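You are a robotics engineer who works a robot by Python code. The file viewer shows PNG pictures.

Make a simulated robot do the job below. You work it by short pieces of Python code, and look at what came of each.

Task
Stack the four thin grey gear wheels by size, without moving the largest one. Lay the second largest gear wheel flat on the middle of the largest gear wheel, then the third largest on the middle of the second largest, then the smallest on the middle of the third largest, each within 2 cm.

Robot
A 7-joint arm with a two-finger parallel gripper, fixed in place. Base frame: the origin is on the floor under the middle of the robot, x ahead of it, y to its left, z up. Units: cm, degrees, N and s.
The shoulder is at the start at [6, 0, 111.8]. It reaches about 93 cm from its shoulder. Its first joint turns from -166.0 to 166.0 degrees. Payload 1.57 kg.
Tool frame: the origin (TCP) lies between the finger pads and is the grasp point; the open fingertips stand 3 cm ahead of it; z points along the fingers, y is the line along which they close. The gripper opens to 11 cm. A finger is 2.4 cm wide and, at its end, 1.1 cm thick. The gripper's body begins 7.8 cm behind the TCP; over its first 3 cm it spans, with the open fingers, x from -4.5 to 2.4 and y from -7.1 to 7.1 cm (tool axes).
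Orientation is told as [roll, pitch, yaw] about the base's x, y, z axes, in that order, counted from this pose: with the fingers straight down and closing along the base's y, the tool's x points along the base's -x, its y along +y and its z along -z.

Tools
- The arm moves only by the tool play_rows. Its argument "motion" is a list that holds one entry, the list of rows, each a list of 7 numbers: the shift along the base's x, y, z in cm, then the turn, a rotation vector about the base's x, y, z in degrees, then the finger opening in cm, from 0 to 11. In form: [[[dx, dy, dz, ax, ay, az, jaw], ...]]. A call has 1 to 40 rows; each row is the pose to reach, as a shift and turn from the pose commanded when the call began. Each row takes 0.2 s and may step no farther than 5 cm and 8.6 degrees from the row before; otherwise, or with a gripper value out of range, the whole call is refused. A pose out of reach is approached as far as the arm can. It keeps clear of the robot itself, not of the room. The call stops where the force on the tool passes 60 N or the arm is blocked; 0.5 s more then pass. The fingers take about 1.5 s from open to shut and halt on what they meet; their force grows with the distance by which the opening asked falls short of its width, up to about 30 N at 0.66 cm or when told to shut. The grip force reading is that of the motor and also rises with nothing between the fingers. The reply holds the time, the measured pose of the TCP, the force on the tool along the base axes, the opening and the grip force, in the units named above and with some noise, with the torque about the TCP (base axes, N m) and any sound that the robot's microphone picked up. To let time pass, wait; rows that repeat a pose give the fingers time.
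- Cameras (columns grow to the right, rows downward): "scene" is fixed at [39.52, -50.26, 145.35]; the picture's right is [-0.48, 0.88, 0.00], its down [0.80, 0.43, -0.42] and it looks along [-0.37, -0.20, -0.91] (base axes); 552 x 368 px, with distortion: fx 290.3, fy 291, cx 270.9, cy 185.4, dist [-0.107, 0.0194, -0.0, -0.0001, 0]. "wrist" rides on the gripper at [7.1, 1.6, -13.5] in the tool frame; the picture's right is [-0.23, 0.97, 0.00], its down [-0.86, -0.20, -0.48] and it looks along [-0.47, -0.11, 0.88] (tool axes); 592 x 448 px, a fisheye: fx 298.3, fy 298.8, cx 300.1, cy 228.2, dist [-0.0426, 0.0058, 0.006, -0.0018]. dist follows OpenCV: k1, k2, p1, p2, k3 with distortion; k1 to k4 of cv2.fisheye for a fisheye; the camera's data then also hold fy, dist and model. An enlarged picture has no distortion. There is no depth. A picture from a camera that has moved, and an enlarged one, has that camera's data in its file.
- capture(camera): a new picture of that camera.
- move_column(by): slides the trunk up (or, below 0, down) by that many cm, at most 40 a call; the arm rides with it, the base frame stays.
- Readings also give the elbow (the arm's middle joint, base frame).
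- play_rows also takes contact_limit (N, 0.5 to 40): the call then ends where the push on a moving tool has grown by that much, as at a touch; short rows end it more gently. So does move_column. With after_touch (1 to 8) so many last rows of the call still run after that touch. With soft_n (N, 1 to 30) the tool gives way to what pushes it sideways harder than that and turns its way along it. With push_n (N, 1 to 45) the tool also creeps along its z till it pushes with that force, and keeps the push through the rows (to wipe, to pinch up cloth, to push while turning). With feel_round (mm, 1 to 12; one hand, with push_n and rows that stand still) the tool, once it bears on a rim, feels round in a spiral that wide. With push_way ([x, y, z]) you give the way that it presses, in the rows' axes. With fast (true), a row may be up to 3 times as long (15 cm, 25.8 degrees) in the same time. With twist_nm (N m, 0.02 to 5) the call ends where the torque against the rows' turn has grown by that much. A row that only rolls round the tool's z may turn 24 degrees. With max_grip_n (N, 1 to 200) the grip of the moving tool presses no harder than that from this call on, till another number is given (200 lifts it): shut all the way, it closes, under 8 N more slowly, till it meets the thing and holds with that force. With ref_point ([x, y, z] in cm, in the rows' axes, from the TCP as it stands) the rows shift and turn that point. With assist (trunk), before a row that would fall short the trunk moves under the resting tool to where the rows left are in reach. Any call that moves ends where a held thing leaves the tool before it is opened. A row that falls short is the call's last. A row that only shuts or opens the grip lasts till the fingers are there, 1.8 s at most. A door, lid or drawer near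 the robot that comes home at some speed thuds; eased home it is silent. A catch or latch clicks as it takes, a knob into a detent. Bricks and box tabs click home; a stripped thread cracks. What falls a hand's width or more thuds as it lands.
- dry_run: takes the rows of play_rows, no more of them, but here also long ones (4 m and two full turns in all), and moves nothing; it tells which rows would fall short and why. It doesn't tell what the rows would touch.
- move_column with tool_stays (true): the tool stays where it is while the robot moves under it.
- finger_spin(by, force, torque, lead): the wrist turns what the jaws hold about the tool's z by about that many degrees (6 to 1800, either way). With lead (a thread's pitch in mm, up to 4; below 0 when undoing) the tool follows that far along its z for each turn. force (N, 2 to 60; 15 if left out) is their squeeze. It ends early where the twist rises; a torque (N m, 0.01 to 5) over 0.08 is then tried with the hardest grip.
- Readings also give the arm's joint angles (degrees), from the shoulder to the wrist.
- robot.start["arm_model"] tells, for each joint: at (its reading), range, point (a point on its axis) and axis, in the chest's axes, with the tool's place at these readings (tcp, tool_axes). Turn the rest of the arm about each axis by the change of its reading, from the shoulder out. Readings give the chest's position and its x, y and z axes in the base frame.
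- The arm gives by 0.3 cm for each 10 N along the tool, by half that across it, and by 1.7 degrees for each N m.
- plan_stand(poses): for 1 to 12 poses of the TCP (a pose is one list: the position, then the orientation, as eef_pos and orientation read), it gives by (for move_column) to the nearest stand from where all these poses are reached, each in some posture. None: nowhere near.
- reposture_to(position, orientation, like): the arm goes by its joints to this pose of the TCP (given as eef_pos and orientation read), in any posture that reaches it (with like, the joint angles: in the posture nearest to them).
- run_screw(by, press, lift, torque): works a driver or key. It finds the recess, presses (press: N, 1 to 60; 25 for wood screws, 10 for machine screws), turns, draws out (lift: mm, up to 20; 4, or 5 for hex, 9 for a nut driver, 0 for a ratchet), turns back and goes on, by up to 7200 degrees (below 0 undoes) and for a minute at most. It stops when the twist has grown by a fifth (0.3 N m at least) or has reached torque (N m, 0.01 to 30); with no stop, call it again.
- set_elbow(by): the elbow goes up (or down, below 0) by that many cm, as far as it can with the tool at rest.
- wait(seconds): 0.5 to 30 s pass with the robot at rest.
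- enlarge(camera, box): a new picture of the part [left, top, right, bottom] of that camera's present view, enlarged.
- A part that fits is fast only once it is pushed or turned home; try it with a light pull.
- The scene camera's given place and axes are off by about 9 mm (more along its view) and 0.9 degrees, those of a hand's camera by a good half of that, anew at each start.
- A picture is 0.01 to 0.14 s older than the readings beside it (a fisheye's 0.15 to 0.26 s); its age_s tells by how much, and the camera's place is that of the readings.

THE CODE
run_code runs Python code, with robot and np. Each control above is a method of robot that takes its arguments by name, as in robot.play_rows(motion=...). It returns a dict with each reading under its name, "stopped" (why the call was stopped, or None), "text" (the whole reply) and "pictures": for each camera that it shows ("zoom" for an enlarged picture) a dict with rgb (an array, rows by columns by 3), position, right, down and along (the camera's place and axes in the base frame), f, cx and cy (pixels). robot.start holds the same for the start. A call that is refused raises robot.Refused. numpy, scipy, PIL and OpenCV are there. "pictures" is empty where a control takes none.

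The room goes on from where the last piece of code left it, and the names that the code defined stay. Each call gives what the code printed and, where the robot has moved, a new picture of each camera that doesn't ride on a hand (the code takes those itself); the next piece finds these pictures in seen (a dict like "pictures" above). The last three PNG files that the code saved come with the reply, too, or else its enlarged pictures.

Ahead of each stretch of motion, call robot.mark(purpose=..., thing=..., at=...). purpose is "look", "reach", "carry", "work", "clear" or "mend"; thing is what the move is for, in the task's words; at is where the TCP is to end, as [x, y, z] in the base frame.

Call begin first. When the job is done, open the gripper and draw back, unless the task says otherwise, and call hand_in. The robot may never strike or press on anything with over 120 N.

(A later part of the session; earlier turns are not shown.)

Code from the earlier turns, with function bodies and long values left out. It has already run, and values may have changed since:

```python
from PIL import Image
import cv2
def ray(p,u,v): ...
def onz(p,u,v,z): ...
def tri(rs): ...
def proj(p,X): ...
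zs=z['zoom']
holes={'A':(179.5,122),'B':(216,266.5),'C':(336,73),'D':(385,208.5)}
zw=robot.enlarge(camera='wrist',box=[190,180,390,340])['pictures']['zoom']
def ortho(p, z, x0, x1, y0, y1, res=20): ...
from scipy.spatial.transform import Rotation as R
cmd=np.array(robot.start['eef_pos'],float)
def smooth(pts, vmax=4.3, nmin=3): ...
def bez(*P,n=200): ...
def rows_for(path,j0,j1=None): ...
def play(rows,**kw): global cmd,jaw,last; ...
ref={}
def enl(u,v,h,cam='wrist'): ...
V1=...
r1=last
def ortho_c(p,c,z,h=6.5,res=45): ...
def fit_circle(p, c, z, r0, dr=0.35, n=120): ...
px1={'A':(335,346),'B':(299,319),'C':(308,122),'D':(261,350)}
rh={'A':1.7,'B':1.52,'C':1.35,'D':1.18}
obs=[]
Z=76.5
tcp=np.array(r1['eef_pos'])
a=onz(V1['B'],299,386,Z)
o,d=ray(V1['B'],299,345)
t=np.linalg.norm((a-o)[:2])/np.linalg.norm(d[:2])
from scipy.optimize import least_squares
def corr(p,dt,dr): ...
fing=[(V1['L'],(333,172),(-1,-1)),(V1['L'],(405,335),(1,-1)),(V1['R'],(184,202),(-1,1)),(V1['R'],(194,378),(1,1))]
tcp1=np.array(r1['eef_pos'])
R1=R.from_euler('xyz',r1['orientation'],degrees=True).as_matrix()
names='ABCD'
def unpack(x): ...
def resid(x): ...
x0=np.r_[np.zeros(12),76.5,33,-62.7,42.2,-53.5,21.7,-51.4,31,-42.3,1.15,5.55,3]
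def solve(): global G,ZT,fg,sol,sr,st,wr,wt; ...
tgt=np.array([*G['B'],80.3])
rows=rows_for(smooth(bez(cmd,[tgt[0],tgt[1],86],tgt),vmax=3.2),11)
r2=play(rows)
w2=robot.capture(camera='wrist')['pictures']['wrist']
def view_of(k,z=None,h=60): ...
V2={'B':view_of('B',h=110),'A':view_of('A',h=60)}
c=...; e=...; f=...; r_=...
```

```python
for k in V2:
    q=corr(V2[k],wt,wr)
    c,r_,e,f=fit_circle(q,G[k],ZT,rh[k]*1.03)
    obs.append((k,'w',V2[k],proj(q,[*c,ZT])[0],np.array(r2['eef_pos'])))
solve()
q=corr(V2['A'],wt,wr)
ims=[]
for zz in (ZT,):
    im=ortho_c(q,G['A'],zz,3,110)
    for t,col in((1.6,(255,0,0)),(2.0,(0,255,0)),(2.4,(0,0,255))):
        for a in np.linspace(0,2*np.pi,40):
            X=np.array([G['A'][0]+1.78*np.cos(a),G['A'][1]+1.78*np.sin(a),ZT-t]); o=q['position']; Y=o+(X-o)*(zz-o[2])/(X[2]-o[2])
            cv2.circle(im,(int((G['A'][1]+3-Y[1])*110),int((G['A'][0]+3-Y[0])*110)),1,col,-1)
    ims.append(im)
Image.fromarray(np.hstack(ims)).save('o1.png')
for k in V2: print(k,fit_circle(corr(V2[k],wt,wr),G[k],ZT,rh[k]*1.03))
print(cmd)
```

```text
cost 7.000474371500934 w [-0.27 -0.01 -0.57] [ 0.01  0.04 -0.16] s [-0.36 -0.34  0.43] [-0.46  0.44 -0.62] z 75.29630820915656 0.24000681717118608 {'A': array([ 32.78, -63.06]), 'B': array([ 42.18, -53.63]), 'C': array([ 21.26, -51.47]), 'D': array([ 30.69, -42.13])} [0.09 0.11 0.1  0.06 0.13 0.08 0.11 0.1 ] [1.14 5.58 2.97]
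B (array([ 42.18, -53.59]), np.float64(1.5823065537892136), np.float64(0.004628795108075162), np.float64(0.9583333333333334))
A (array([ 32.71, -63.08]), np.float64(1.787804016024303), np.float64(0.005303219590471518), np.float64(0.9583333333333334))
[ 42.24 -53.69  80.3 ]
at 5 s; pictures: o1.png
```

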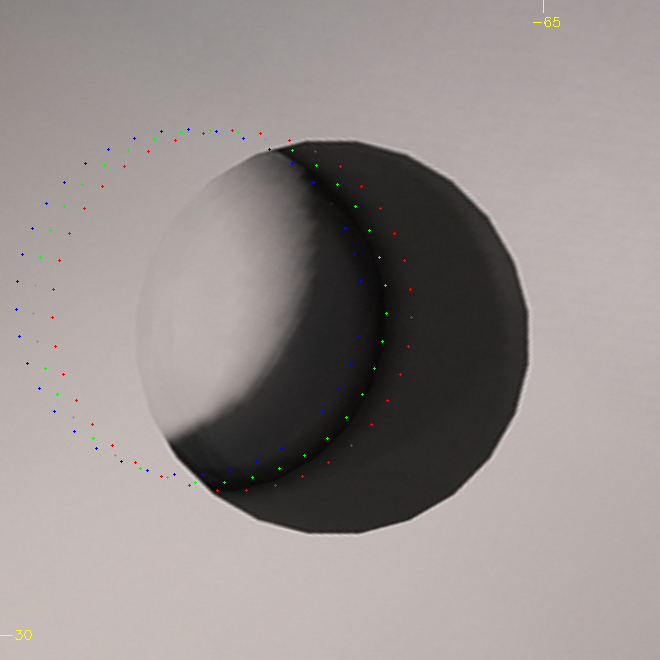

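```python
tgt=np.array([42.17,-53.61,76.75])
path=np.array([[42.18,-53.62,79.5],[42.17,-53.61,78.5],[42.17,-53.61,77.5],tgt])
r=play(rows_for(path,11),contact_limit=5)
if not r['stopped']:
    r=play([[0,0,0,0,0,0,0.0]])
    rg=r
w3=robot.capture(camera='wrist')['pictures']['wrist']
Image.fromarray(w3['rgb']).resize((1184,896),Image.LANCZOS).save('w1.png')
```

```text
clock: 6.9
eef_pos: [42.17, -53.57, 76.86]
orientation: [0.0, 0.0, 0.0]
force: [-0.1, 1.9, 2.8]
wrist_torque: [-0.08, 0.0, -0.02]
width: 10.95
gripper_force: 0.0
joint angles: [56.0, 68.3, 13.6, 37.4, 0.1, 60.7, -56.0]
elbow: [22.98, -25.26, 116.11]
joints allow a turn about the tool's z of: [220.0, -110.0]
trunk travel left (down, up): [-52.5, 6.5]
chest position: [-0.0, -0.07, 111.82]
chest axes: [[1.0, 0.0, 0.0002], [0.0, 1.0, -0.0002], [-0.0002, 0.0002, 1.0]]
clock: 8.1
eef_pos: [42.21, -53.55, 76.86]
orientation: [0.0, 0.0, 0.0]
force: [-0.2, 2.7, 6.9]
mean force: [-0.36, 0.83, 3.1]
wrist_torque: [0.6, -0.15, 0.04]
width: 9.88
gripper_force: 29.7
joint angles: [56.0, 68.4, 13.5, 37.4, 0.0, 60.8, -55.9]
elbow: [22.98, -25.26, 116.11]
joints allow a turn about the tool's z of: [220.0, -110.0]
trunk travel left (down, up): [-52.5, 6.5]
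chest position: [-0.0, -0.05, 111.82]
chest axes: [[1.0, 0.0002, 0.0002], [-0.0002, 1.0, -0.0003], [-0.0002, 0.0003, 1.0]]
at 8 s; pictures: scene, w1.png
```

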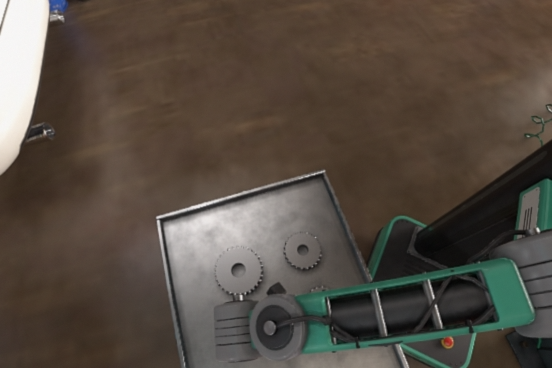

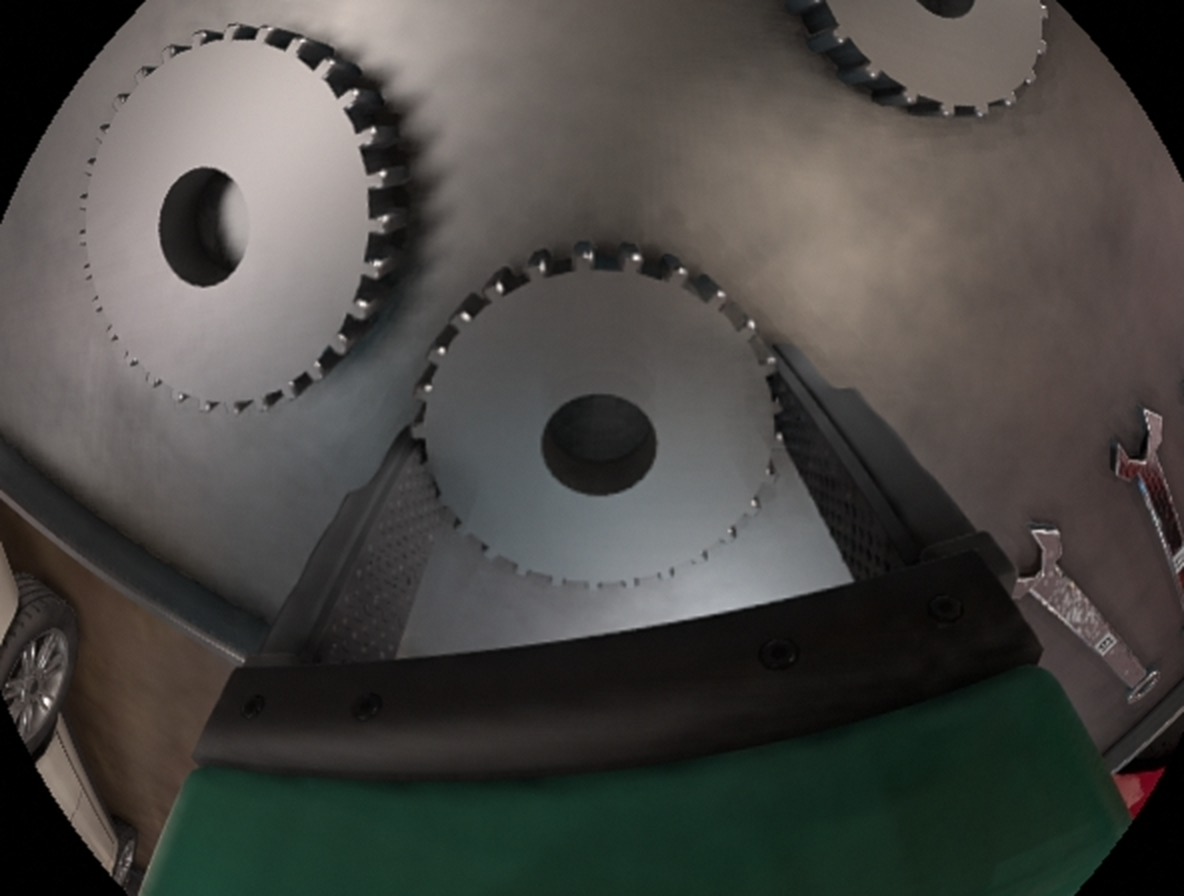

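```python
V3={'B':view_of('B',h=110),'A':view_of('A',h=60)}
for zz in (75.3,75.6,75.9):
    for nm,V in (('V1',V1),('V2',V2),('V3',V3)):
        for k in 'AB':
            c,r_,e,f=fit_circle(corr(V[k],wt,wr),G[k],zz,rh[k]*1.03); print(zz,nm,k,c,round(r_,3),round(e,4))
Image.fromarray(V3['B']['rgb']).resize((1000,1000),Image.LANCZOS).save('o1.png')
```

```text
75.3 V1 A [ 32.84 -63.07] 1.766 0.0047
75.3 V1 B [ 42.2  -53.68] 1.572 0.0044
75.3 V2 A [ 32.71 -63.08] 1.789 0.0052
75.3 V2 B [ 42.18 -53.6 ] 1.583 0.0047
75.3 V3 A [ 32.71 -63.12] 1.821 0.0055
75.3 V3 B [ 42.37 -53.64] 1.612 0.0042
75.6 V1 A [ 32.81 -62.94] 1.749 0.0044
75.6 V1 B [ 42.07 -53.64] 1.556 0.0045
75.6 V2 A [ 32.75 -62.9 ] 1.759 0.005
75.6 V2 B [ 42.06 -53.57] 1.557 0.0047
75.6 V3 A [ 32.75 -62.89] 1.784 0.0056
75.6 V3 B [ 42.21 -53.61] 1.578 0.0046
75.9 V1 A [ 32.77 -62.8 ] 1.732 0.005
75.9 V1 B [ 41.94 -53.6 ] 1.541 0.004
75.9 V2 A [ 32.78 -62.71] 1.728 0.0047
75.9 V2 B [ 41.94 -53.55] 1.53 0.0041
75.9 V3 A [ 32.8  -62.66] 1.746 0.0052
75.9 V3 B [ 42.06 -53.57] 1.546 0.0044
at 8 s; pictures: o1.png
```

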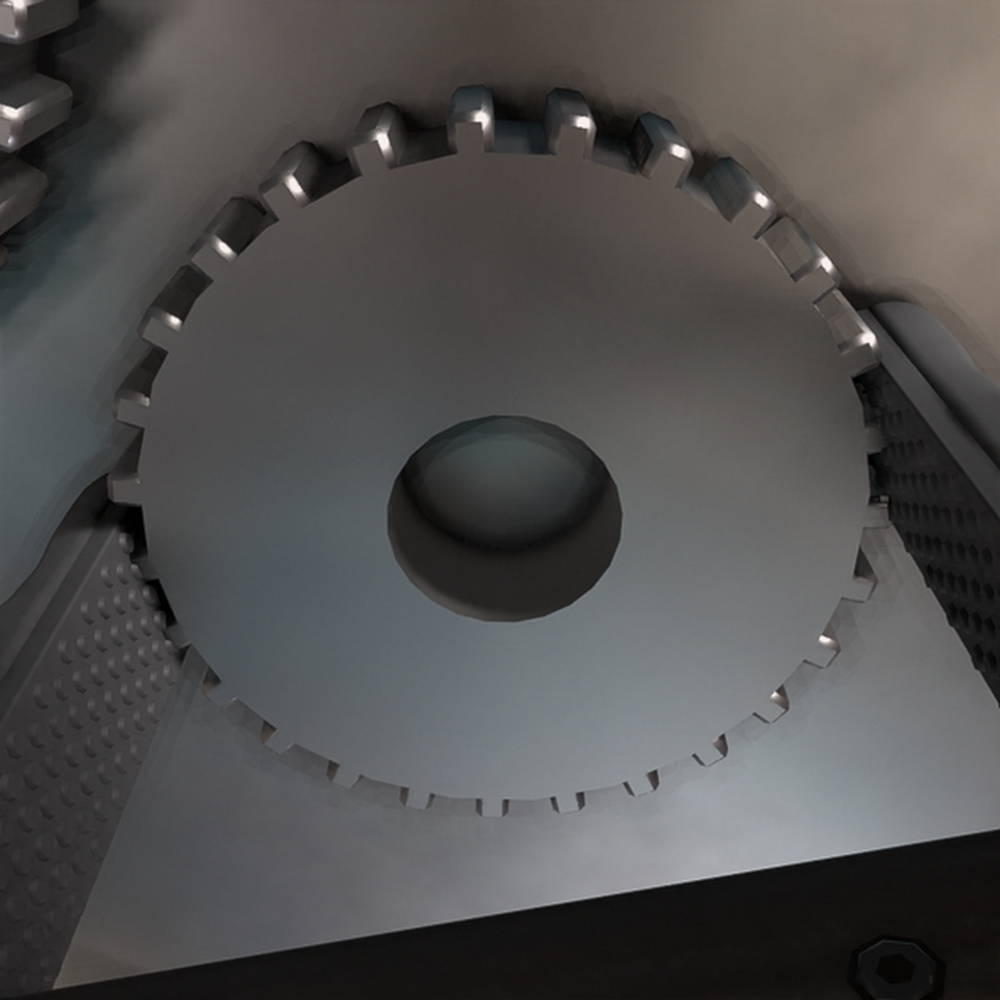

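```python
ZT=75.8; TRAY=73.85
for k in 'ABCD':
    c,r_,e,f=fit_circle(corr(V1[k],wt,wr),G[k],ZT,rh[k]*1.01); G[k]=c; print(k,c,r_)
G['A']=np.array([32.78,-62.8])
tgt=np.array([32.86,-62.8,79.9])
robot.mark(purpose='carry',thing='second largest gear wheel',at=[32.86,-62.8,78.85])
path=smooth(bez(cmd,[*cmd[:2],85],[*tgt[:2],84.5],tgt),vmax=2.2)
print(path)
r=play(rows_for(path,0))
w4=robot.capture(camera='wrist')['pictures']['wrist']
Image.fromarray(w4['rgb']).resize((1184,896),Image.LANCZOS).save('w1.png')
```

```text
A [ 32.78 -62.84] 1.7377831570474271
B [ 41.98 -53.61] 1.5454706785525216
C [ 21.41 -51.47] 1.3843965956620374
D [ 30.69 -42.25] 1.1948439948518401
[[ 42.16 -53.62  77.09]
 [ 42.08 -53.7   78.09]
 [ 41.69 -54.09  79.68]
 [ 40.8  -54.96  81.27]
 [ 39.6  -56.15  82.36]
 [ 38.23 -57.5   82.99]
 [ 36.8  -58.91  83.2 ]
 [ 35.36 -60.33  82.99]
 [ 34.02 -61.66  82.29]
 [ 33.13 -62.53  81.18]
 [ 32.88 -62.78  80.24]
 [ 32.86 -62.8   79.9 ]]
clock: 11.0
eef_pos: [32.86, -62.9, 79.82]
orientation: [0.0, 0.0, 0.0]
force: [0.5, 0.0, -4.0]
wrist_torque: [0.04, -0.03, -0.01]
width: 9.88
gripper_force: 29.6
joint angles: [66.9, 88.4, -3.2, 19.3, -0.1, 75.5, -66.8]
elbow: [18.42, -29.14, 109.98]
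joints allow a turn about the tool's z of: [240.0, -100.0]
trunk travel left (down, up): [-52.5, 6.5]
chest position: [0.03, -0.12, 111.81]
chest axes: [[1.0, 0.0, -0.0001], [0.0, 1.0, 0.0004], [0.0001, -0.0004, 1.0]]
at 11 s; pictures: scene, w1.png
```

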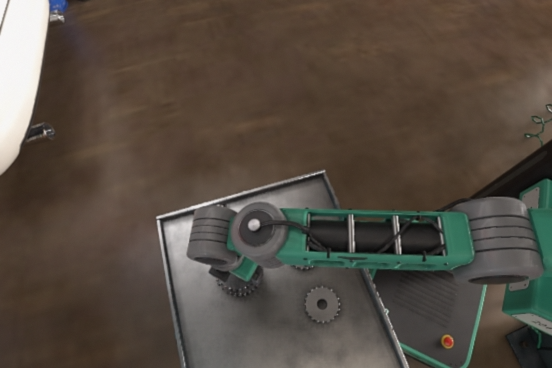

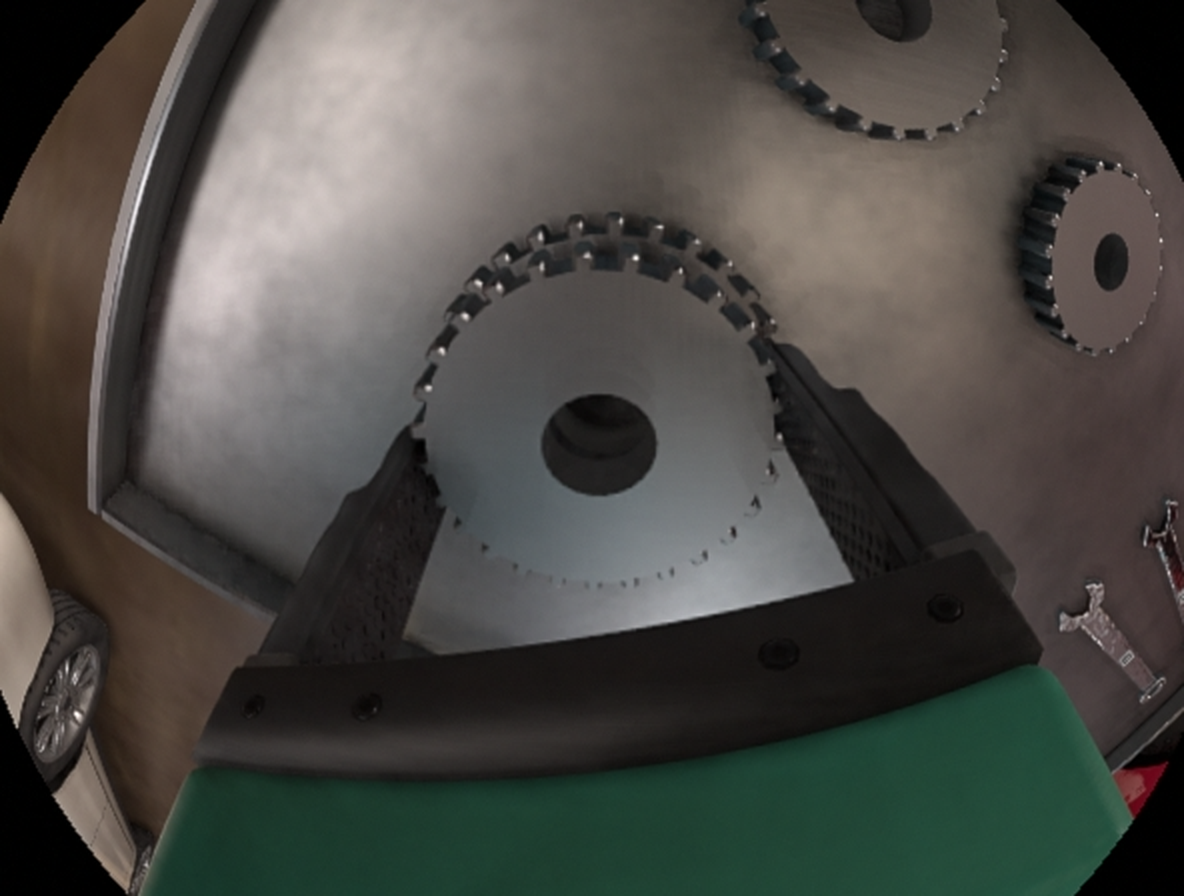

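```python
path=np.array([[32.86,-62.77,z_] for z_ in (79.5,79.2,79.02,78.9)])
r=play(rows_for(path,0),contact_limit=3)
w4=robot.capture(camera='wrist')['pictures']['wrist']
Image.fromarray(w4['rgb']).resize((1184,896),Image.LANCZOS).save('w1.png')
```

```text
clock: 12.2
eef_pos: [32.92, -62.86, 78.97]
orientation: [0.0, 0.0, 0.0]
force: [-0.2, -0.6, -4.1]
wrist_torque: [-0.05, -0.03, -0.02]
width: 9.88
gripper_force: 29.5
joint angles: [66.8, 91.1, -5.0, 18.3, -0.1, 75.6, -66.7]
elbow: [18.71, -28.88, 108.81]
joints allow a turn about the tool's z of: [240.0, -100.0]
trunk travel left (down, up): [-52.5, 6.5]
chest position: [0.04, -0.13, 111.81]
chest axes: [[1.0, 0.0, -0.0002], [0.0, 1.0, 0.0005], [0.0002, -0.0005, 1.0]]
at 12 s; pictures: scene, w1.png
```

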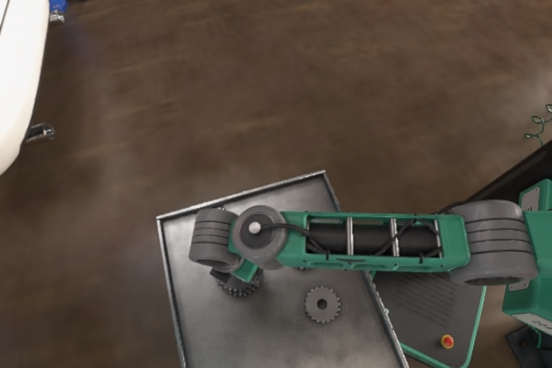

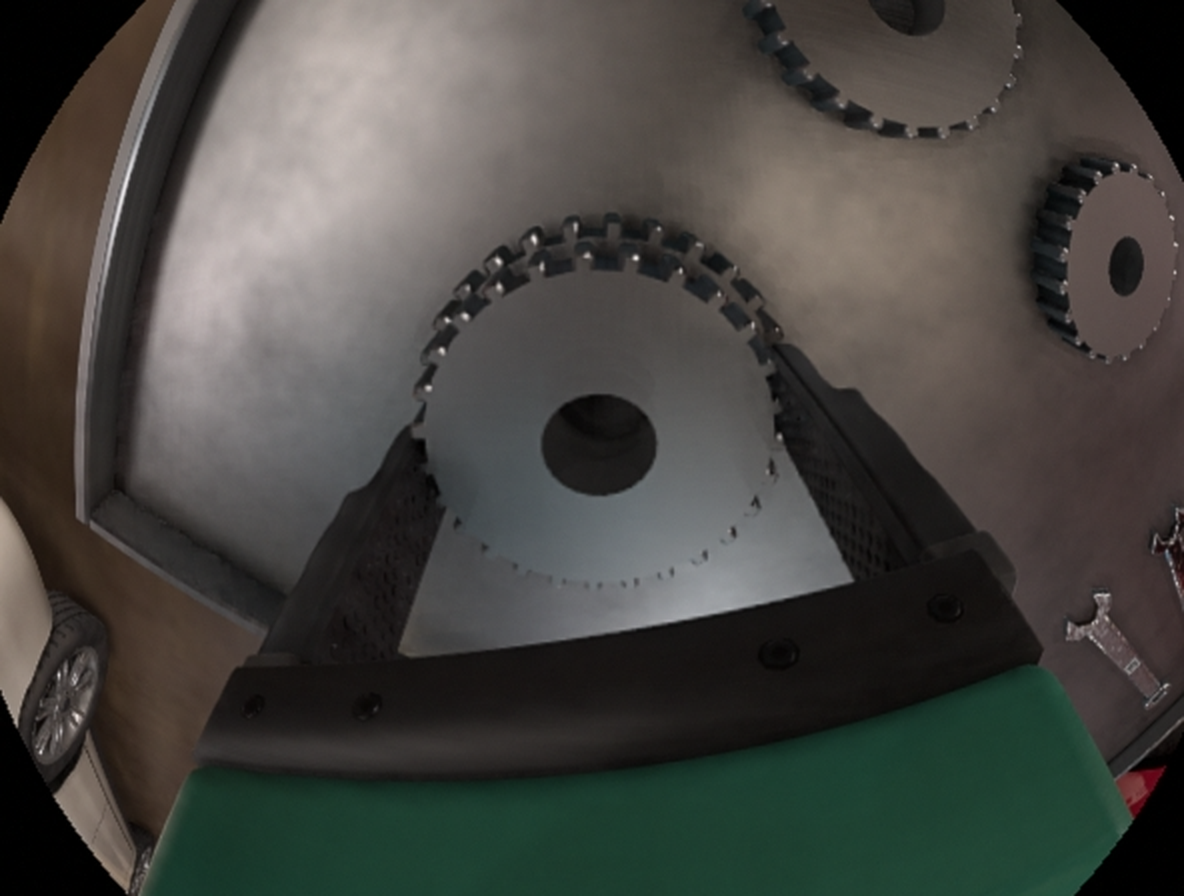

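```python
r=play([[0,0,-d,0,0,0,0] for d in (0.08,0.16,0.24,0.32)],contact_limit=2.5)
```

```text
clock: 13.0
eef_pos: [32.91, -62.83, 78.97]
orientation: [0.1, 0.0, 0.0]
force: [0.0, 0.4, -3.8]
wrist_torque: [-0.03, -0.04, 0.0]
width: 9.88
gripper_force: 29.8
joint angles: [66.8, 90.8, -4.7, 18.4, -0.1, 75.5, -66.7]
elbow: [18.31, -28.93, 109.12]
joints allow a turn about the tool's z of: [240.0, -100.0]
trunk travel left (down, up): [-52.5, 6.5]
chest position: [0.03, -0.12, 111.81]
chest axes: [[1.0, 0.0, -0.0001], [0.0, 1.0, 0.0004], [0.0001, -0.0004, 1.0]]
stopped in row 2: the force on the tool changed by as much as was asked; the commanded pose now lies on the row's line, as far along as the tool got
at 13 s; pictures: scene
```

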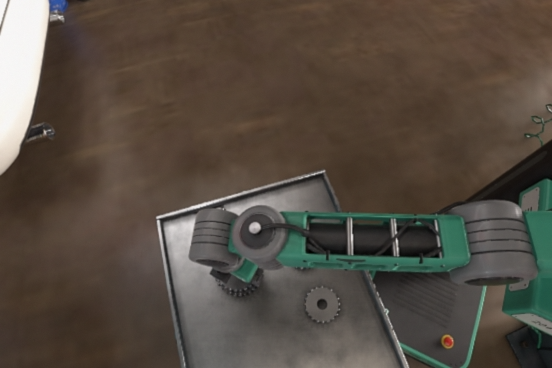

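```python
robot.mark(purpose='clear',thing='second largest gear wheel',at=[32.9,-62.83,82.0])
r=play([[0,0,0,0,0,0,11.0]])
assert r['width']>10.8
w5=robot.capture(camera='wrist')['pictures']['wrist']
tgt=np.array([*G['C'],77.2])
def arch(a,b,za,zb,h):
    # straight up to za, arc over, straight down from zb
    a=np.array(a,float);b=np.array(b,float)
    return np.vstack([a,bez([*a[:2],za],[*a[:2],h],[*b[:2],h],[*b[:2],zb]),b])
def eased(pts,vmax=3.0,first=(0.4,1.0,1.7),lastv=(1.6,1.0,0.5,0.2)):
    pts=np.array(pts,float)
    sl=np.r_[0,np.cumsum(np.linalg.norm(np.diff(pts,axis=0),axis=1))]; L=sl[-1]
    mid=L-sum(first)-sum(lastv); n=int(np.ceil(mid/vmax))
    ss=np.cumsum(list(first)+[mid/n]*n+list(lastv))
    return np.stack([np.interp(ss,sl,pts[:,i]) for i in range(3)],1)
path=eased(arch(cmd,tgt,82.0,80.5,86.5))
print(path)
robot.mark(purpose='reach',thing='third largest gear wheel',at=[float(v) for v in tgt])
r=play(rows_for(path,11))
w6=robot.capture(camera='wrist')['pictures']['wrist']
Image.fromarray(np.hstack([w5['rgb'],w6['rgb']])).save('w1.png')
p=view_of('C',h=100); print('C',fit_circle(corr(p,wt,wr),G['C'],ZT,1.38))
p=view_of('A',z=77.8,h=60); print('B on A',fit_circle(corr(p,wt,wr),G['A'],77.8,1.545))
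Image.fromarray(p['rgb']).save('o1.png')
```

```text
clock: 13.8
eef_pos: [32.85, -62.68, 78.87]
orientation: [0.0, 0.0, 0.0]
force: [0.6, -0.2, 0.6]
mean force: [0.03, -0.03, -1.96]
wrist_torque: [0.02, -0.02, 0.01]
width: 11.0
gripper_force: 0.0
joint angles: [66.8, 89.6, -3.5, 19.0, -0.1, 74.9, -66.7]
elbow: [18.42, -28.92, 109.26]
joints allow a turn about the tool's z of: [240.0, -100.0]
trunk travel left (down, up): [-52.5, 6.5]
chest position: [0.02, -0.09, 111.82]
chest axes: [[1.0, 0.0, 0.0], [0.0, 1.0, 0.0001], [0.0, -0.0001, 1.0]]
[[ 32.91 -62.83  79.37]
 [ 32.91 -62.83  80.37]
 [ 32.91 -62.83  82.07]
 [ 31.72 -61.65  84.14]
 [ 29.83 -59.78  84.97]
 [ 27.85 -57.83  85.21]
 [ 25.87 -55.87  85.01]
 [ 23.94 -53.96  84.34]
 [ 22.22 -52.27  82.96]
 [ 21.41 -51.47  80.5 ]
 [ 21.41 -51.47  78.9 ]
 [ 21.41 -51.47  77.9 ]
 [ 21.41 -51.47  77.4 ]
 [ 21.41 -51.47  77.2 ]]
clock: 16.9
eef_pos: [21.42, -51.36, 77.17]
orientation: [0.1, 0.0, 0.0]
force: [0.4, 0.7, 0.5]
wrist_torque: [0.02, 0.0, -0.05]
width: 11.0
gripper_force: 0.0
joint angles: [73.3, 39.6, 31.1, 67.0, 0.0, 42.4, -73.3]
elbow: [13.41, -24.79, 126.23]
joints allow a turn about the tool's z of: [240.0, -90.0]
trunk travel left (down, up): [-52.5, 6.5]
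chest position: [-0.05, -0.05, 112.38]
chest axes: [[1.0, 0.0, 0.0], [0.0, 1.0, 0.0001], [0.0, -0.0001, 1.0]]
C (array([ 21.54, -51.26]), np.float64(1.3589448214596376), np.float64(0.004280880813010648), np.float64(0.9916666666666667))
B on A (array([ 32.7 , -62.77]), np.float64(1.5413486252079405), np.float64(0.04082222518392868), np.float64(1.0))
at 17 s; pictures: scene, w1.png, o1.png
```

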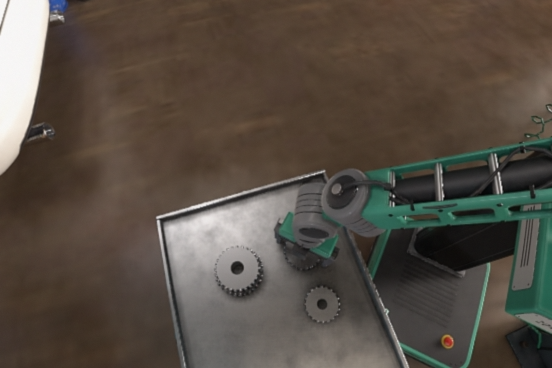

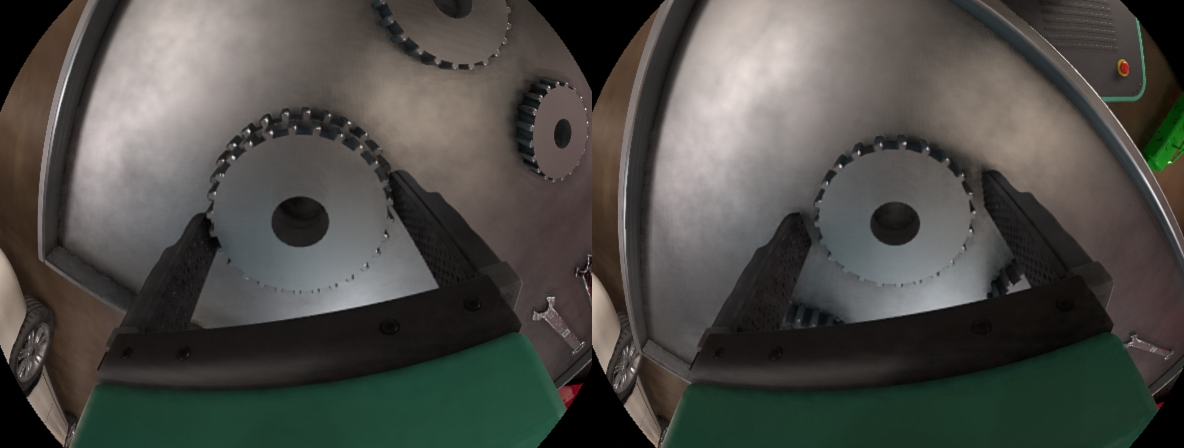

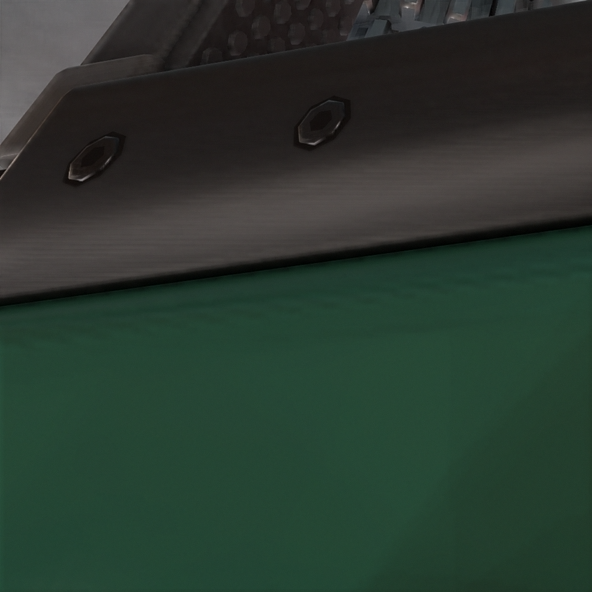

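```python
def scene_chk(ztop,r0):
    p=robot.enlarge(camera='scene',box=[239-48,271-32,239+48,271+32])['pictures']['zoom']
    c0=fit_circle(corr(ref['A'],st,sr),G['A'],ZT,1.73)[0]
    c1=fit_circle(corr(p,st,sr),c0,ztop,r0)
    print('largest at start',c0,'top gear now',c1,'offset',c1[0]-c0)
    Image.fromarray(np.hstack([ref['A']['rgb'],p['rgb']])).save('chk.png')
    return p
p=scene_chk(77.8,1.545)
r=play([[0,0,0,0,0,0,0.0]])
p=view_of('C',h=100); cc=fit_circle(corr(p,wt,wr),G['C'],ZT,1.36); print('C',cc, cc[0]-r['eef_pos'][:2])
Image.fromarray(p['rgb']).save('o1.png')
```

```text
largest at start [ 32.88 -62.92] top gear now (array([ 32.76, -63.06]), np.float64(1.556352917040681), np.float64(0.005051896226924342), np.float64(0.9583333333333334)) offset [-0.13 -0.15]
clock: 18.8
eef_pos: [21.44, -51.38, 77.15]
orientation: [0.1, 0.0, -0.1]
force: [-0.9, 0.5, 0.1]
mean force: [-0.05, 0.23, 0.05]
wrist_torque: [0.12, 0.07, -0.01]
width: 8.75
gripper_force: 29.9
joint angles: [73.4, 39.7, 31.0, 66.9, 0.0, 42.5, -73.3]
elbow: [13.41, -24.79, 126.23]
joints allow a turn about the tool's z of: [240.0, -90.0]
trunk travel left (down, up): [-53.3, 5.7]
chest position: [-0.05, -0.06, 112.38]
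chest axes: [[1.0, 0.0, 0.0], [0.0, 1.0, 0.0002], [0.0, -0.0002, 1.0]]
C (array([ 21.65, -51.43]), np.float64(1.370970720595239), np.float64(0.003967496262816891), np.float64(1.0)) [ 0.21 -0.05]
at 19 s; pictures: scene, chk.png, o1.png
```

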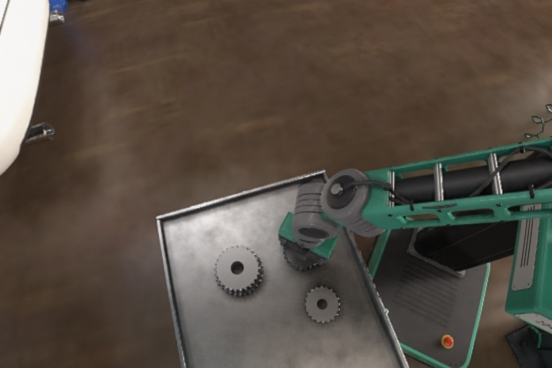

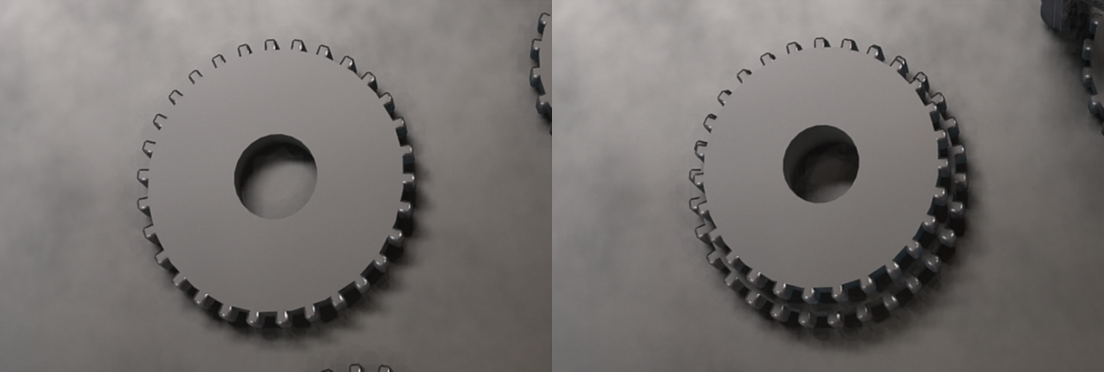

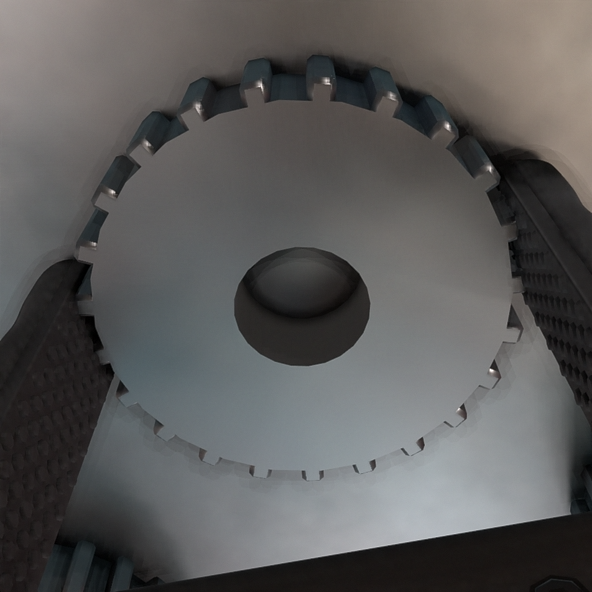

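```python
cmd=np.array([21.42,-51.42,77.17])
tgt=np.array([32.52,-62.8,81.9])
robot.mark(purpose='carry',thing='third largest gear wheel',at=[32.52,-62.8,81.15])
path=eased(arch(cmd,tgt,79.0,82.6,87.0),vmax=2.8,lastv=(1.7,1.1,0.6,0.3))
print(path)
r=play(rows_for(path,0))
w7=robot.capture(camera='wrist')['pictures']['wrist']
Image.fromarray(w7['rgb']).resize((1184,896),Image.LANCZOS).save('w1.png')
if not r['stopped'] and abs(r['width']-8.75)<0.15 and r['force'][2]<-1.5:
    r=play([[0,0,-d,0,0,0,0] for d in (0.3,0.5,0.65,0.77,0.88,1.0,1.1)],contact_limit=2.5)
```

```text
[[ 21.42 -51.42  77.57]
 [ 21.42 -51.42  78.57]
 [ 21.52 -51.52  80.26]
 [ 22.4  -52.43  82.61]
 [ 23.91 -53.97  84.21]
 [ 25.68 -55.79  85.12]
 [ 27.54 -57.7   85.52]
 [ 29.43 -59.63  85.44]
 [ 31.24 -61.49  84.76]
 [ 32.21 -62.48  83.79]
 [ 32.51 -62.79  82.8 ]
 [ 32.52 -62.8   82.2 ]
 [ 32.52 -62.8   81.9 ]]
clock: 21.5
eef_pos: [31.87, -62.06, 84.13]
orientation: [0.6, 0.3, -0.1]
force: [-0.3, 0.8, 1.1]
wrist_torque: [0.03, 0.0, -0.01]
width: 4.21
gripper_force: 0.0
joint angles: [67.3, 73.6, 6.0, 27.8, 0.2, 73.2, -67.5]
elbow: [18.1, -28.46, 116.15]
joints allow a turn about the tool's z of: [240.0, -100.0]
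trunk travel left (down, up): [-53.3, 5.7]
chest position: [-0.03, -0.08, 112.38]
chest axes: [[1.0, 0.0, -0.0002], [0.0, 1.0, 0.0004], [0.0002, -0.0004, 1.0]]
stopped in row 12: the held thing left the tool; the commanded pose is now the measured one
at 22 s; pictures: scene, w1.png
```

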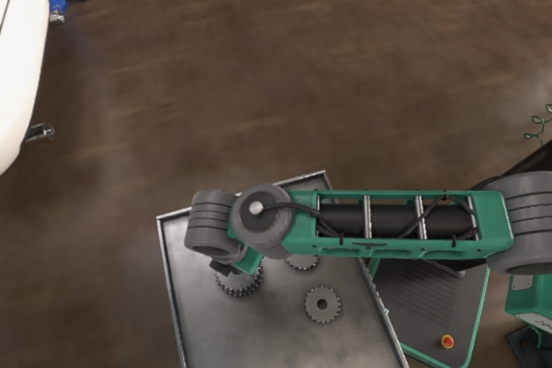

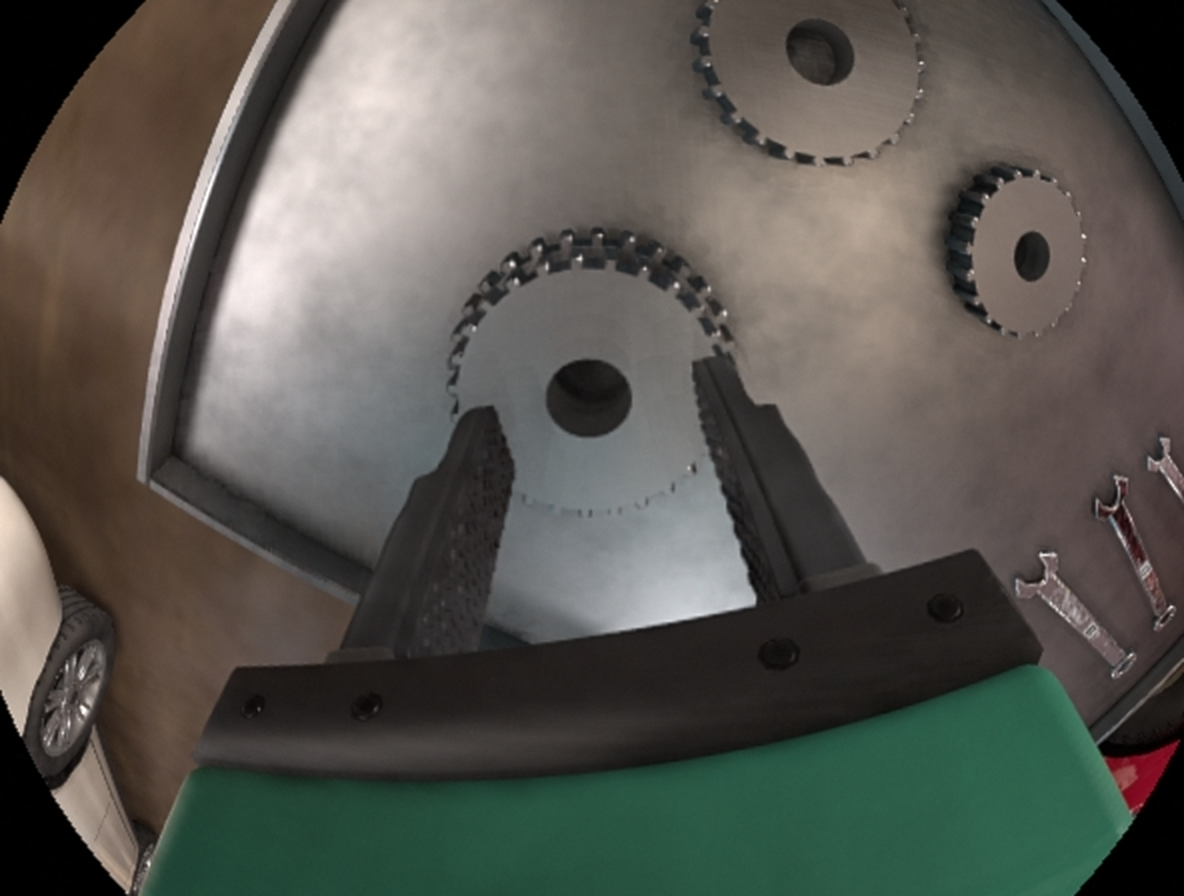

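```python
w8=robot.capture(camera='wrist')['pictures']['wrist']
q=corr(w8,wt,wr)
cC=onz(q,410,26,ZT); print(cC)
pC=enl(410,75,75); print('C',fit_circle(corr(pC,wt,wr),cC,ZT,1.37))
pB=enl(295,190,90); print('B',fit_circle(corr(pB,wt,wr),G['A'],77.8,1.545))
pD=enl(515,128,55); print('D',fit_circle(corr(pD,wt,wr),G['D'],ZT,1.19))
Image.fromarray(np.hstack([pC['rgb'],pB['rgb']])).save('o1.png')
ps=robot.enlarge(camera='scene',box=[239-48,271-32,239+48,271+32])['pictures']['zoom']
pc=robot.enlarge(camera='scene',box=[303-48,250-32,303+48,250+32])['pictures']['zoom']
Image.fromarray(np.vstack([np.hstack([ref['A']['rgb'],ps['rgb']]),np.hstack([ref['C']['rgb'],pc['rgb']])])).save('chk.png')
Image.fromarray(w8['rgb']).save('w1.png')
```

```text
[ 21.62 -51.35  75.8 ]
C (array([ 21.66, -51.41]), np.float64(1.3864832266729787), np.float64(0.0048321367804212015), np.float64(0.9916666666666667))
B (array([ 32.77, -62.77]), np.float64(1.5431736597368992), np.float64(0.004787367103044256), np.float64(0.7583333333333333))
D (array([ 30.8 , -42.03]), np.float64(1.1937545098706654), np.float64(0.005914227844265599), np.float64(0.925))
at 22 s; pictures: o1.png, chk.png, w1.png
```

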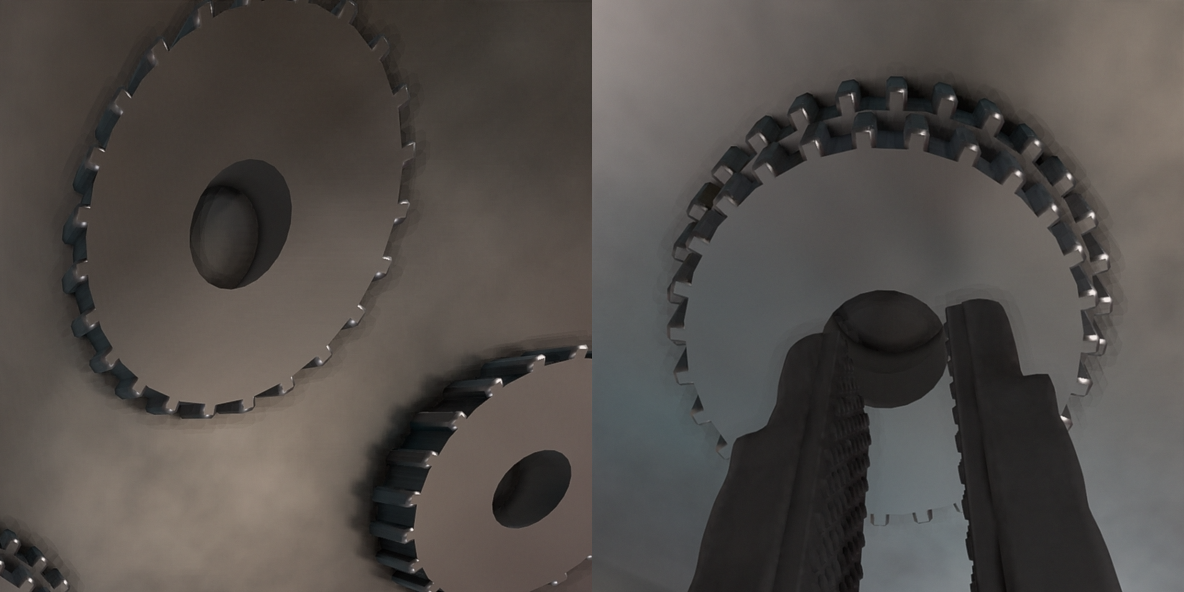

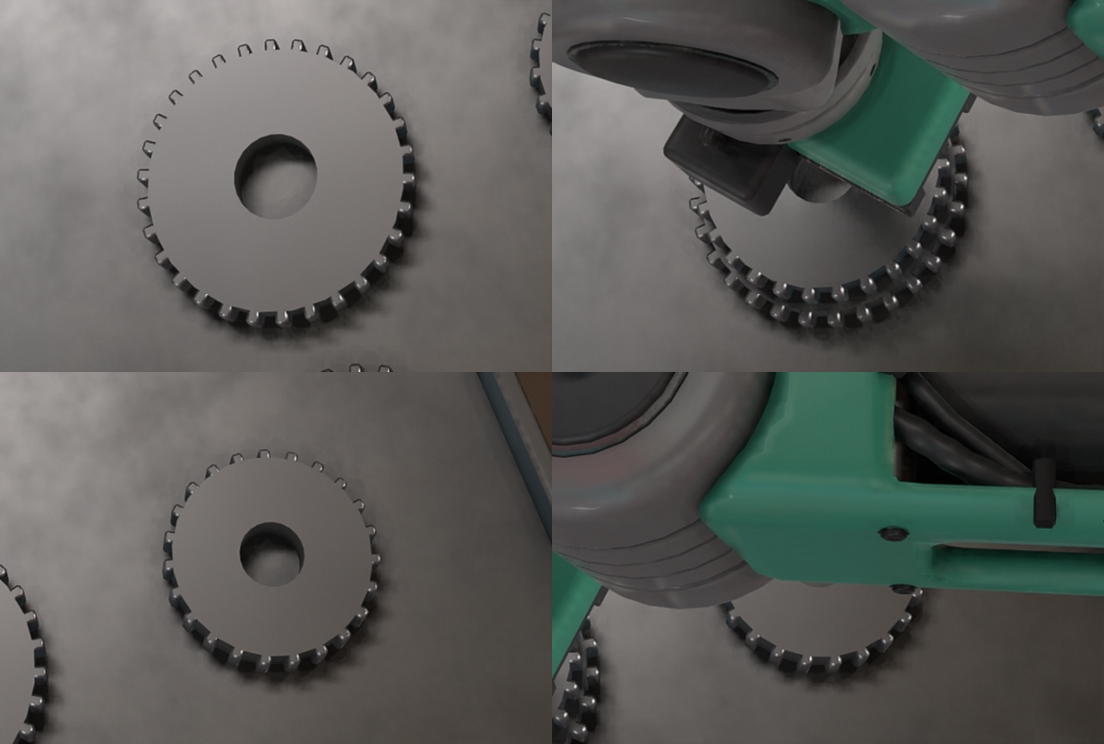

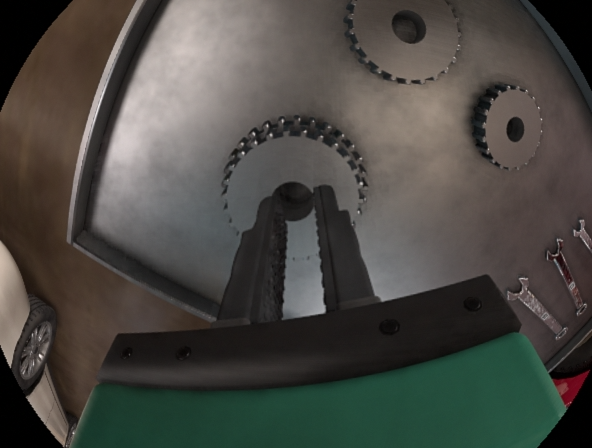

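```python
G['C']=np.array([21.66,-51.42])
tgt=np.array([*G['C'],80.0])
robot.mark(purpose='mend',thing='third largest gear wheel',at=[21.66,-51.42,77.0])
path=smooth(bez(cmd,[*tgt[:2],85.5],tgt),vmax=2.3)
print(path)
r=play(rows_for(path,11))
if r['width']>10.7 and not r['stopped']:
    r=play(rows_for(np.array([[*G['C'],z_] for z_ in (79.0,78.0,77.3,77.0)]),11),contact_limit=4)
p=view_of('C',h=100); cc=fit_circle(corr(p,wt,wr),G['C'],ZT,1.36); print('C',cc, cc[0]-r['eef_pos'][:2])
Image.fromarray(p['rgb']).save('o1.png')
```

```text
[[ 31.63 -61.81  84.16]
 [ 30.9  -61.05  84.25]
 [ 29.69 -59.79  84.35]
 [ 28.23 -58.27  84.4 ]
 [ 26.77 -56.75  84.34]
 [ 25.32 -55.24  84.12]
 [ 23.91 -53.76  83.65]
 [ 22.61 -52.41  82.71]
 [ 21.85 -51.62  81.37]
 [ 21.67 -51.43  80.35]
 [ 21.66 -51.42  80.  ]]
clock: 25.2
eef_pos: [21.51, -51.65, 79.84]
orientation: [0.5, 0.2, -0.1]
force: [0.2, 0.2, 0.9]
wrist_torque: [0.0, -0.01, -0.01]
width: 10.98
gripper_force: 0.1
joint angles: [73.1, 36.4, 31.1, 67.3, 0.1, 45.8, -73.1]
elbow: [13.66, -24.01, 127.85]
joints allow a turn about the tool's z of: [240.0, -100.0]
trunk travel left (down, up): [-53.3, 5.7]
chest position: [-0.05, -0.06, 112.38]
chest axes: [[1.0, 0.0, 0.0], [0.0, 1.0, 0.0002], [0.0, -0.0002, 1.0]]
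clock: 26.8
eef_pos: [21.76, -51.49, 76.93]
orientation: [0.5, 0.2, -0.1]
force: [-0.6, 0.3, -0.4]
wrist_torque: [0.03, 0.01, 0.01]
width: 10.98
gripper_force: 0.1
joint angles: [73.0, 40.2, 31.6, 65.3, 0.1, 43.5, -73.0]
elbow: [13.8, -24.67, 125.6]
joints allow a turn about the tool's z of: [240.0, -100.0]
trunk travel left (down, up): [-53.3, 5.7]
chest position: [-0.05, -0.06, 112.38]
chest axes: [[1.0, 0.0, 0.0], [0.0, 1.0, 0.0001], [0.0, -0.0001, 1.0]]
C (array([ 21.53, -51.47]), np.float64(1.3537713969745262), np.float64(0.003830235644031252), np.float64(1.0)) [-0.23  0.02]
at 27 s; pictures: scene, o1.png
```

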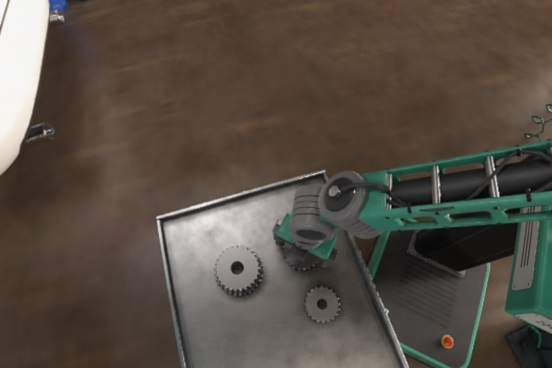

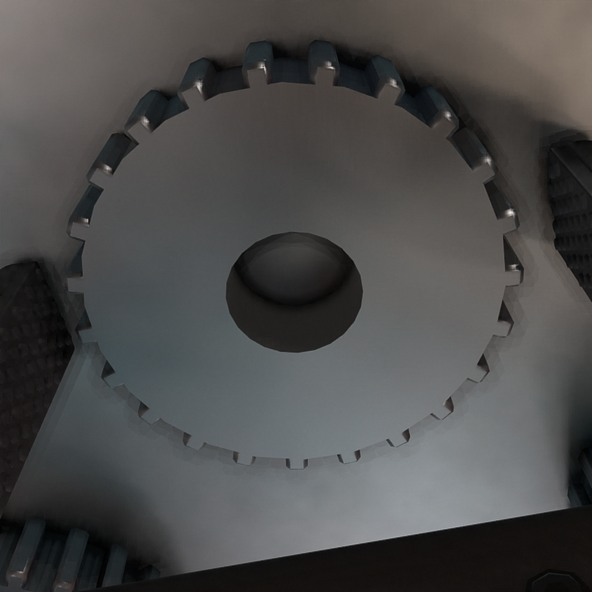

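```python
r=play([[-0.15,0,0,-0.45,-0.2,0.1,11.0],[-0.15,0,0,-0.45,-0.2,0.1,0.0]]); rgC=r
r=play([[0,0,d,0,0,0,0] for d in (0.15,0.45,0.9,1.4,1.8)])
p=view_of('C',z=77.6,h=100); cc=fit_circle(corr(p,wt,wr),G['C'],77.6,1.36); print('C',cc, cc[0]-r['eef_pos'][:2])
Image.fromarray(p['rgb']).save('o1.png')
```

```text
clock: 28.3
eef_pos: [21.37, -51.42, 77.23]
orientation: [0.0, -0.1, -0.1]
force: [-0.2, 0.6, 2.7]
wrist_torque: [0.31, -0.22, 0.01]
width: 8.73
gripper_force: 30.0
joint angles: [73.2, 39.5, 31.9, 66.0, 0.0, 42.7, -73.1]
elbow: [13.34, -24.75, 126.14]
joints allow a turn about the tool's z of: [240.0, -90.0]
trunk travel left (down, up): [-53.3, 5.7]
chest position: [-0.05, -0.05, 112.38]
chest axes: [[1.0, 0.0, 0.0], [0.0, 1.0, 0.0001], [0.0, -0.0001, 1.0]]
clock: 29.6
eef_pos: [21.51, -51.36, 78.85]
orientation: [0.0, -0.1, -0.1]
force: [0.1, 0.0, -4.7]
wrist_torque: [-0.02, 0.03, -0.04]
width: 8.73
gripper_force: 30.1
joint angles: [73.2, 37.1, 31.7, 67.4, 0.0, 44.0, -73.1]
elbow: [13.21, -24.21, 127.55]
joints allow a turn about the tool's z of: [240.0, -90.0]
trunk travel left (down, up): [-53.3, 5.7]
chest position: [-0.05, -0.06, 112.38]
chest axes: [[1.0, 0.0, 0.0], [0.0, 1.0, 0.0002], [0.0, -0.0002, 1.0]]
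C (array([ 21.87, -51.47]), np.float64(1.368005504742315), np.float64(0.003981921104581171), np.float64(0.9833333333333333)) [ 0.36 -0.11]
at 30 s; pictures: scene, o1.png
```

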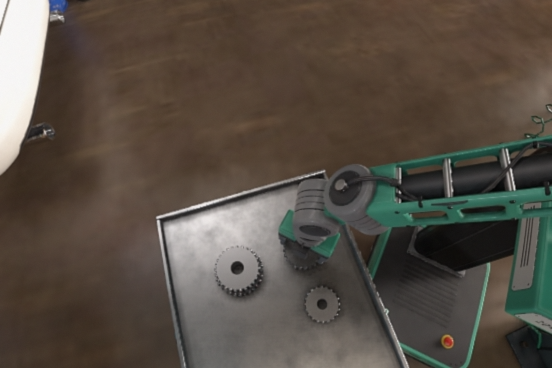

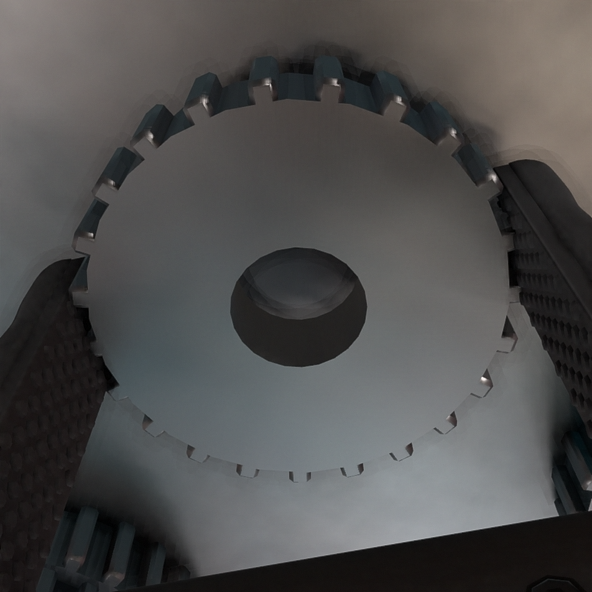

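```python
tgt=np.array([32.4,-62.75,81.95])
robot.mark(purpose='carry',thing='third largest gear wheel',at=[32.4,-62.75,81.2])
path=eased(bez(cmd,[*cmd[:2],84.5],[*tgt[:2],84.5],tgt),vmax=1.8,first=(0.3,0.7,1.2),lastv=(1.3,0.9,0.5,0.25))
print(path)
r=play(rows_for(path,0))
w7=robot.capture(camera='wrist')['pictures']['wrist']
Image.fromarray(w7['rgb']).resize((1184,896),Image.LANCZOS).save('w1.png')
p=view_of('A',z=80.55,h=100); zt=r['eef_pos'][2]-1.4; cc=fit_circle(corr(p,wt,wr),G['A'],zt,1.36); print('C',cc)
```

```text
[[ 21.52 -51.43  79.1 ]
 [ 21.63 -51.54  79.78]
 [ 22.05 -51.98  80.8 ]
 [ 22.94 -52.9   81.84]
 [ 23.97 -53.98  82.53]
 [ 25.06 -55.11  83.01]
 [ 26.18 -56.28  83.33]
 [ 27.32 -57.46  83.51]
 [ 28.46 -58.65  83.58]
 [ 29.6  -59.83  83.53]
 [ 30.73 -61.01  83.33]
 [ 31.6  -61.92  82.99]
 [ 32.15 -62.49  82.58]
 [ 32.37 -62.71  82.19]
 [ 32.4  -62.75  81.95]]
clock: 33.0
eef_pos: [32.38, -62.78, 82.08]
orientation: [0.1, -0.1, -0.1]
force: [0.6, -0.1, -5.5]
wrist_torque: [-0.01, 0.02, -0.01]
width: 8.73
gripper_force: 29.6
joint angles: [67.2, 82.2, 1.5, 21.8, -0.1, 74.6, -67.1]
elbow: [18.12, -29.38, 112.84]
joints allow a turn about the tool's z of: [240.0, -100.0]
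trunk travel left (down, up): [-53.3, 5.7]
chest position: [-0.04, -0.09, 112.38]
chest axes: [[1.0, 0.0, -0.0001], [0.0, 1.0, 0.0005], [0.0001, -0.0005, 1.0]]
C (array([ 32.62, -62.8 ]), np.float64(1.3751079575037568), np.float64(0.0040006637724225025), np.float64(0.9916666666666667))
at 33 s; pictures: scene, w1.png
```

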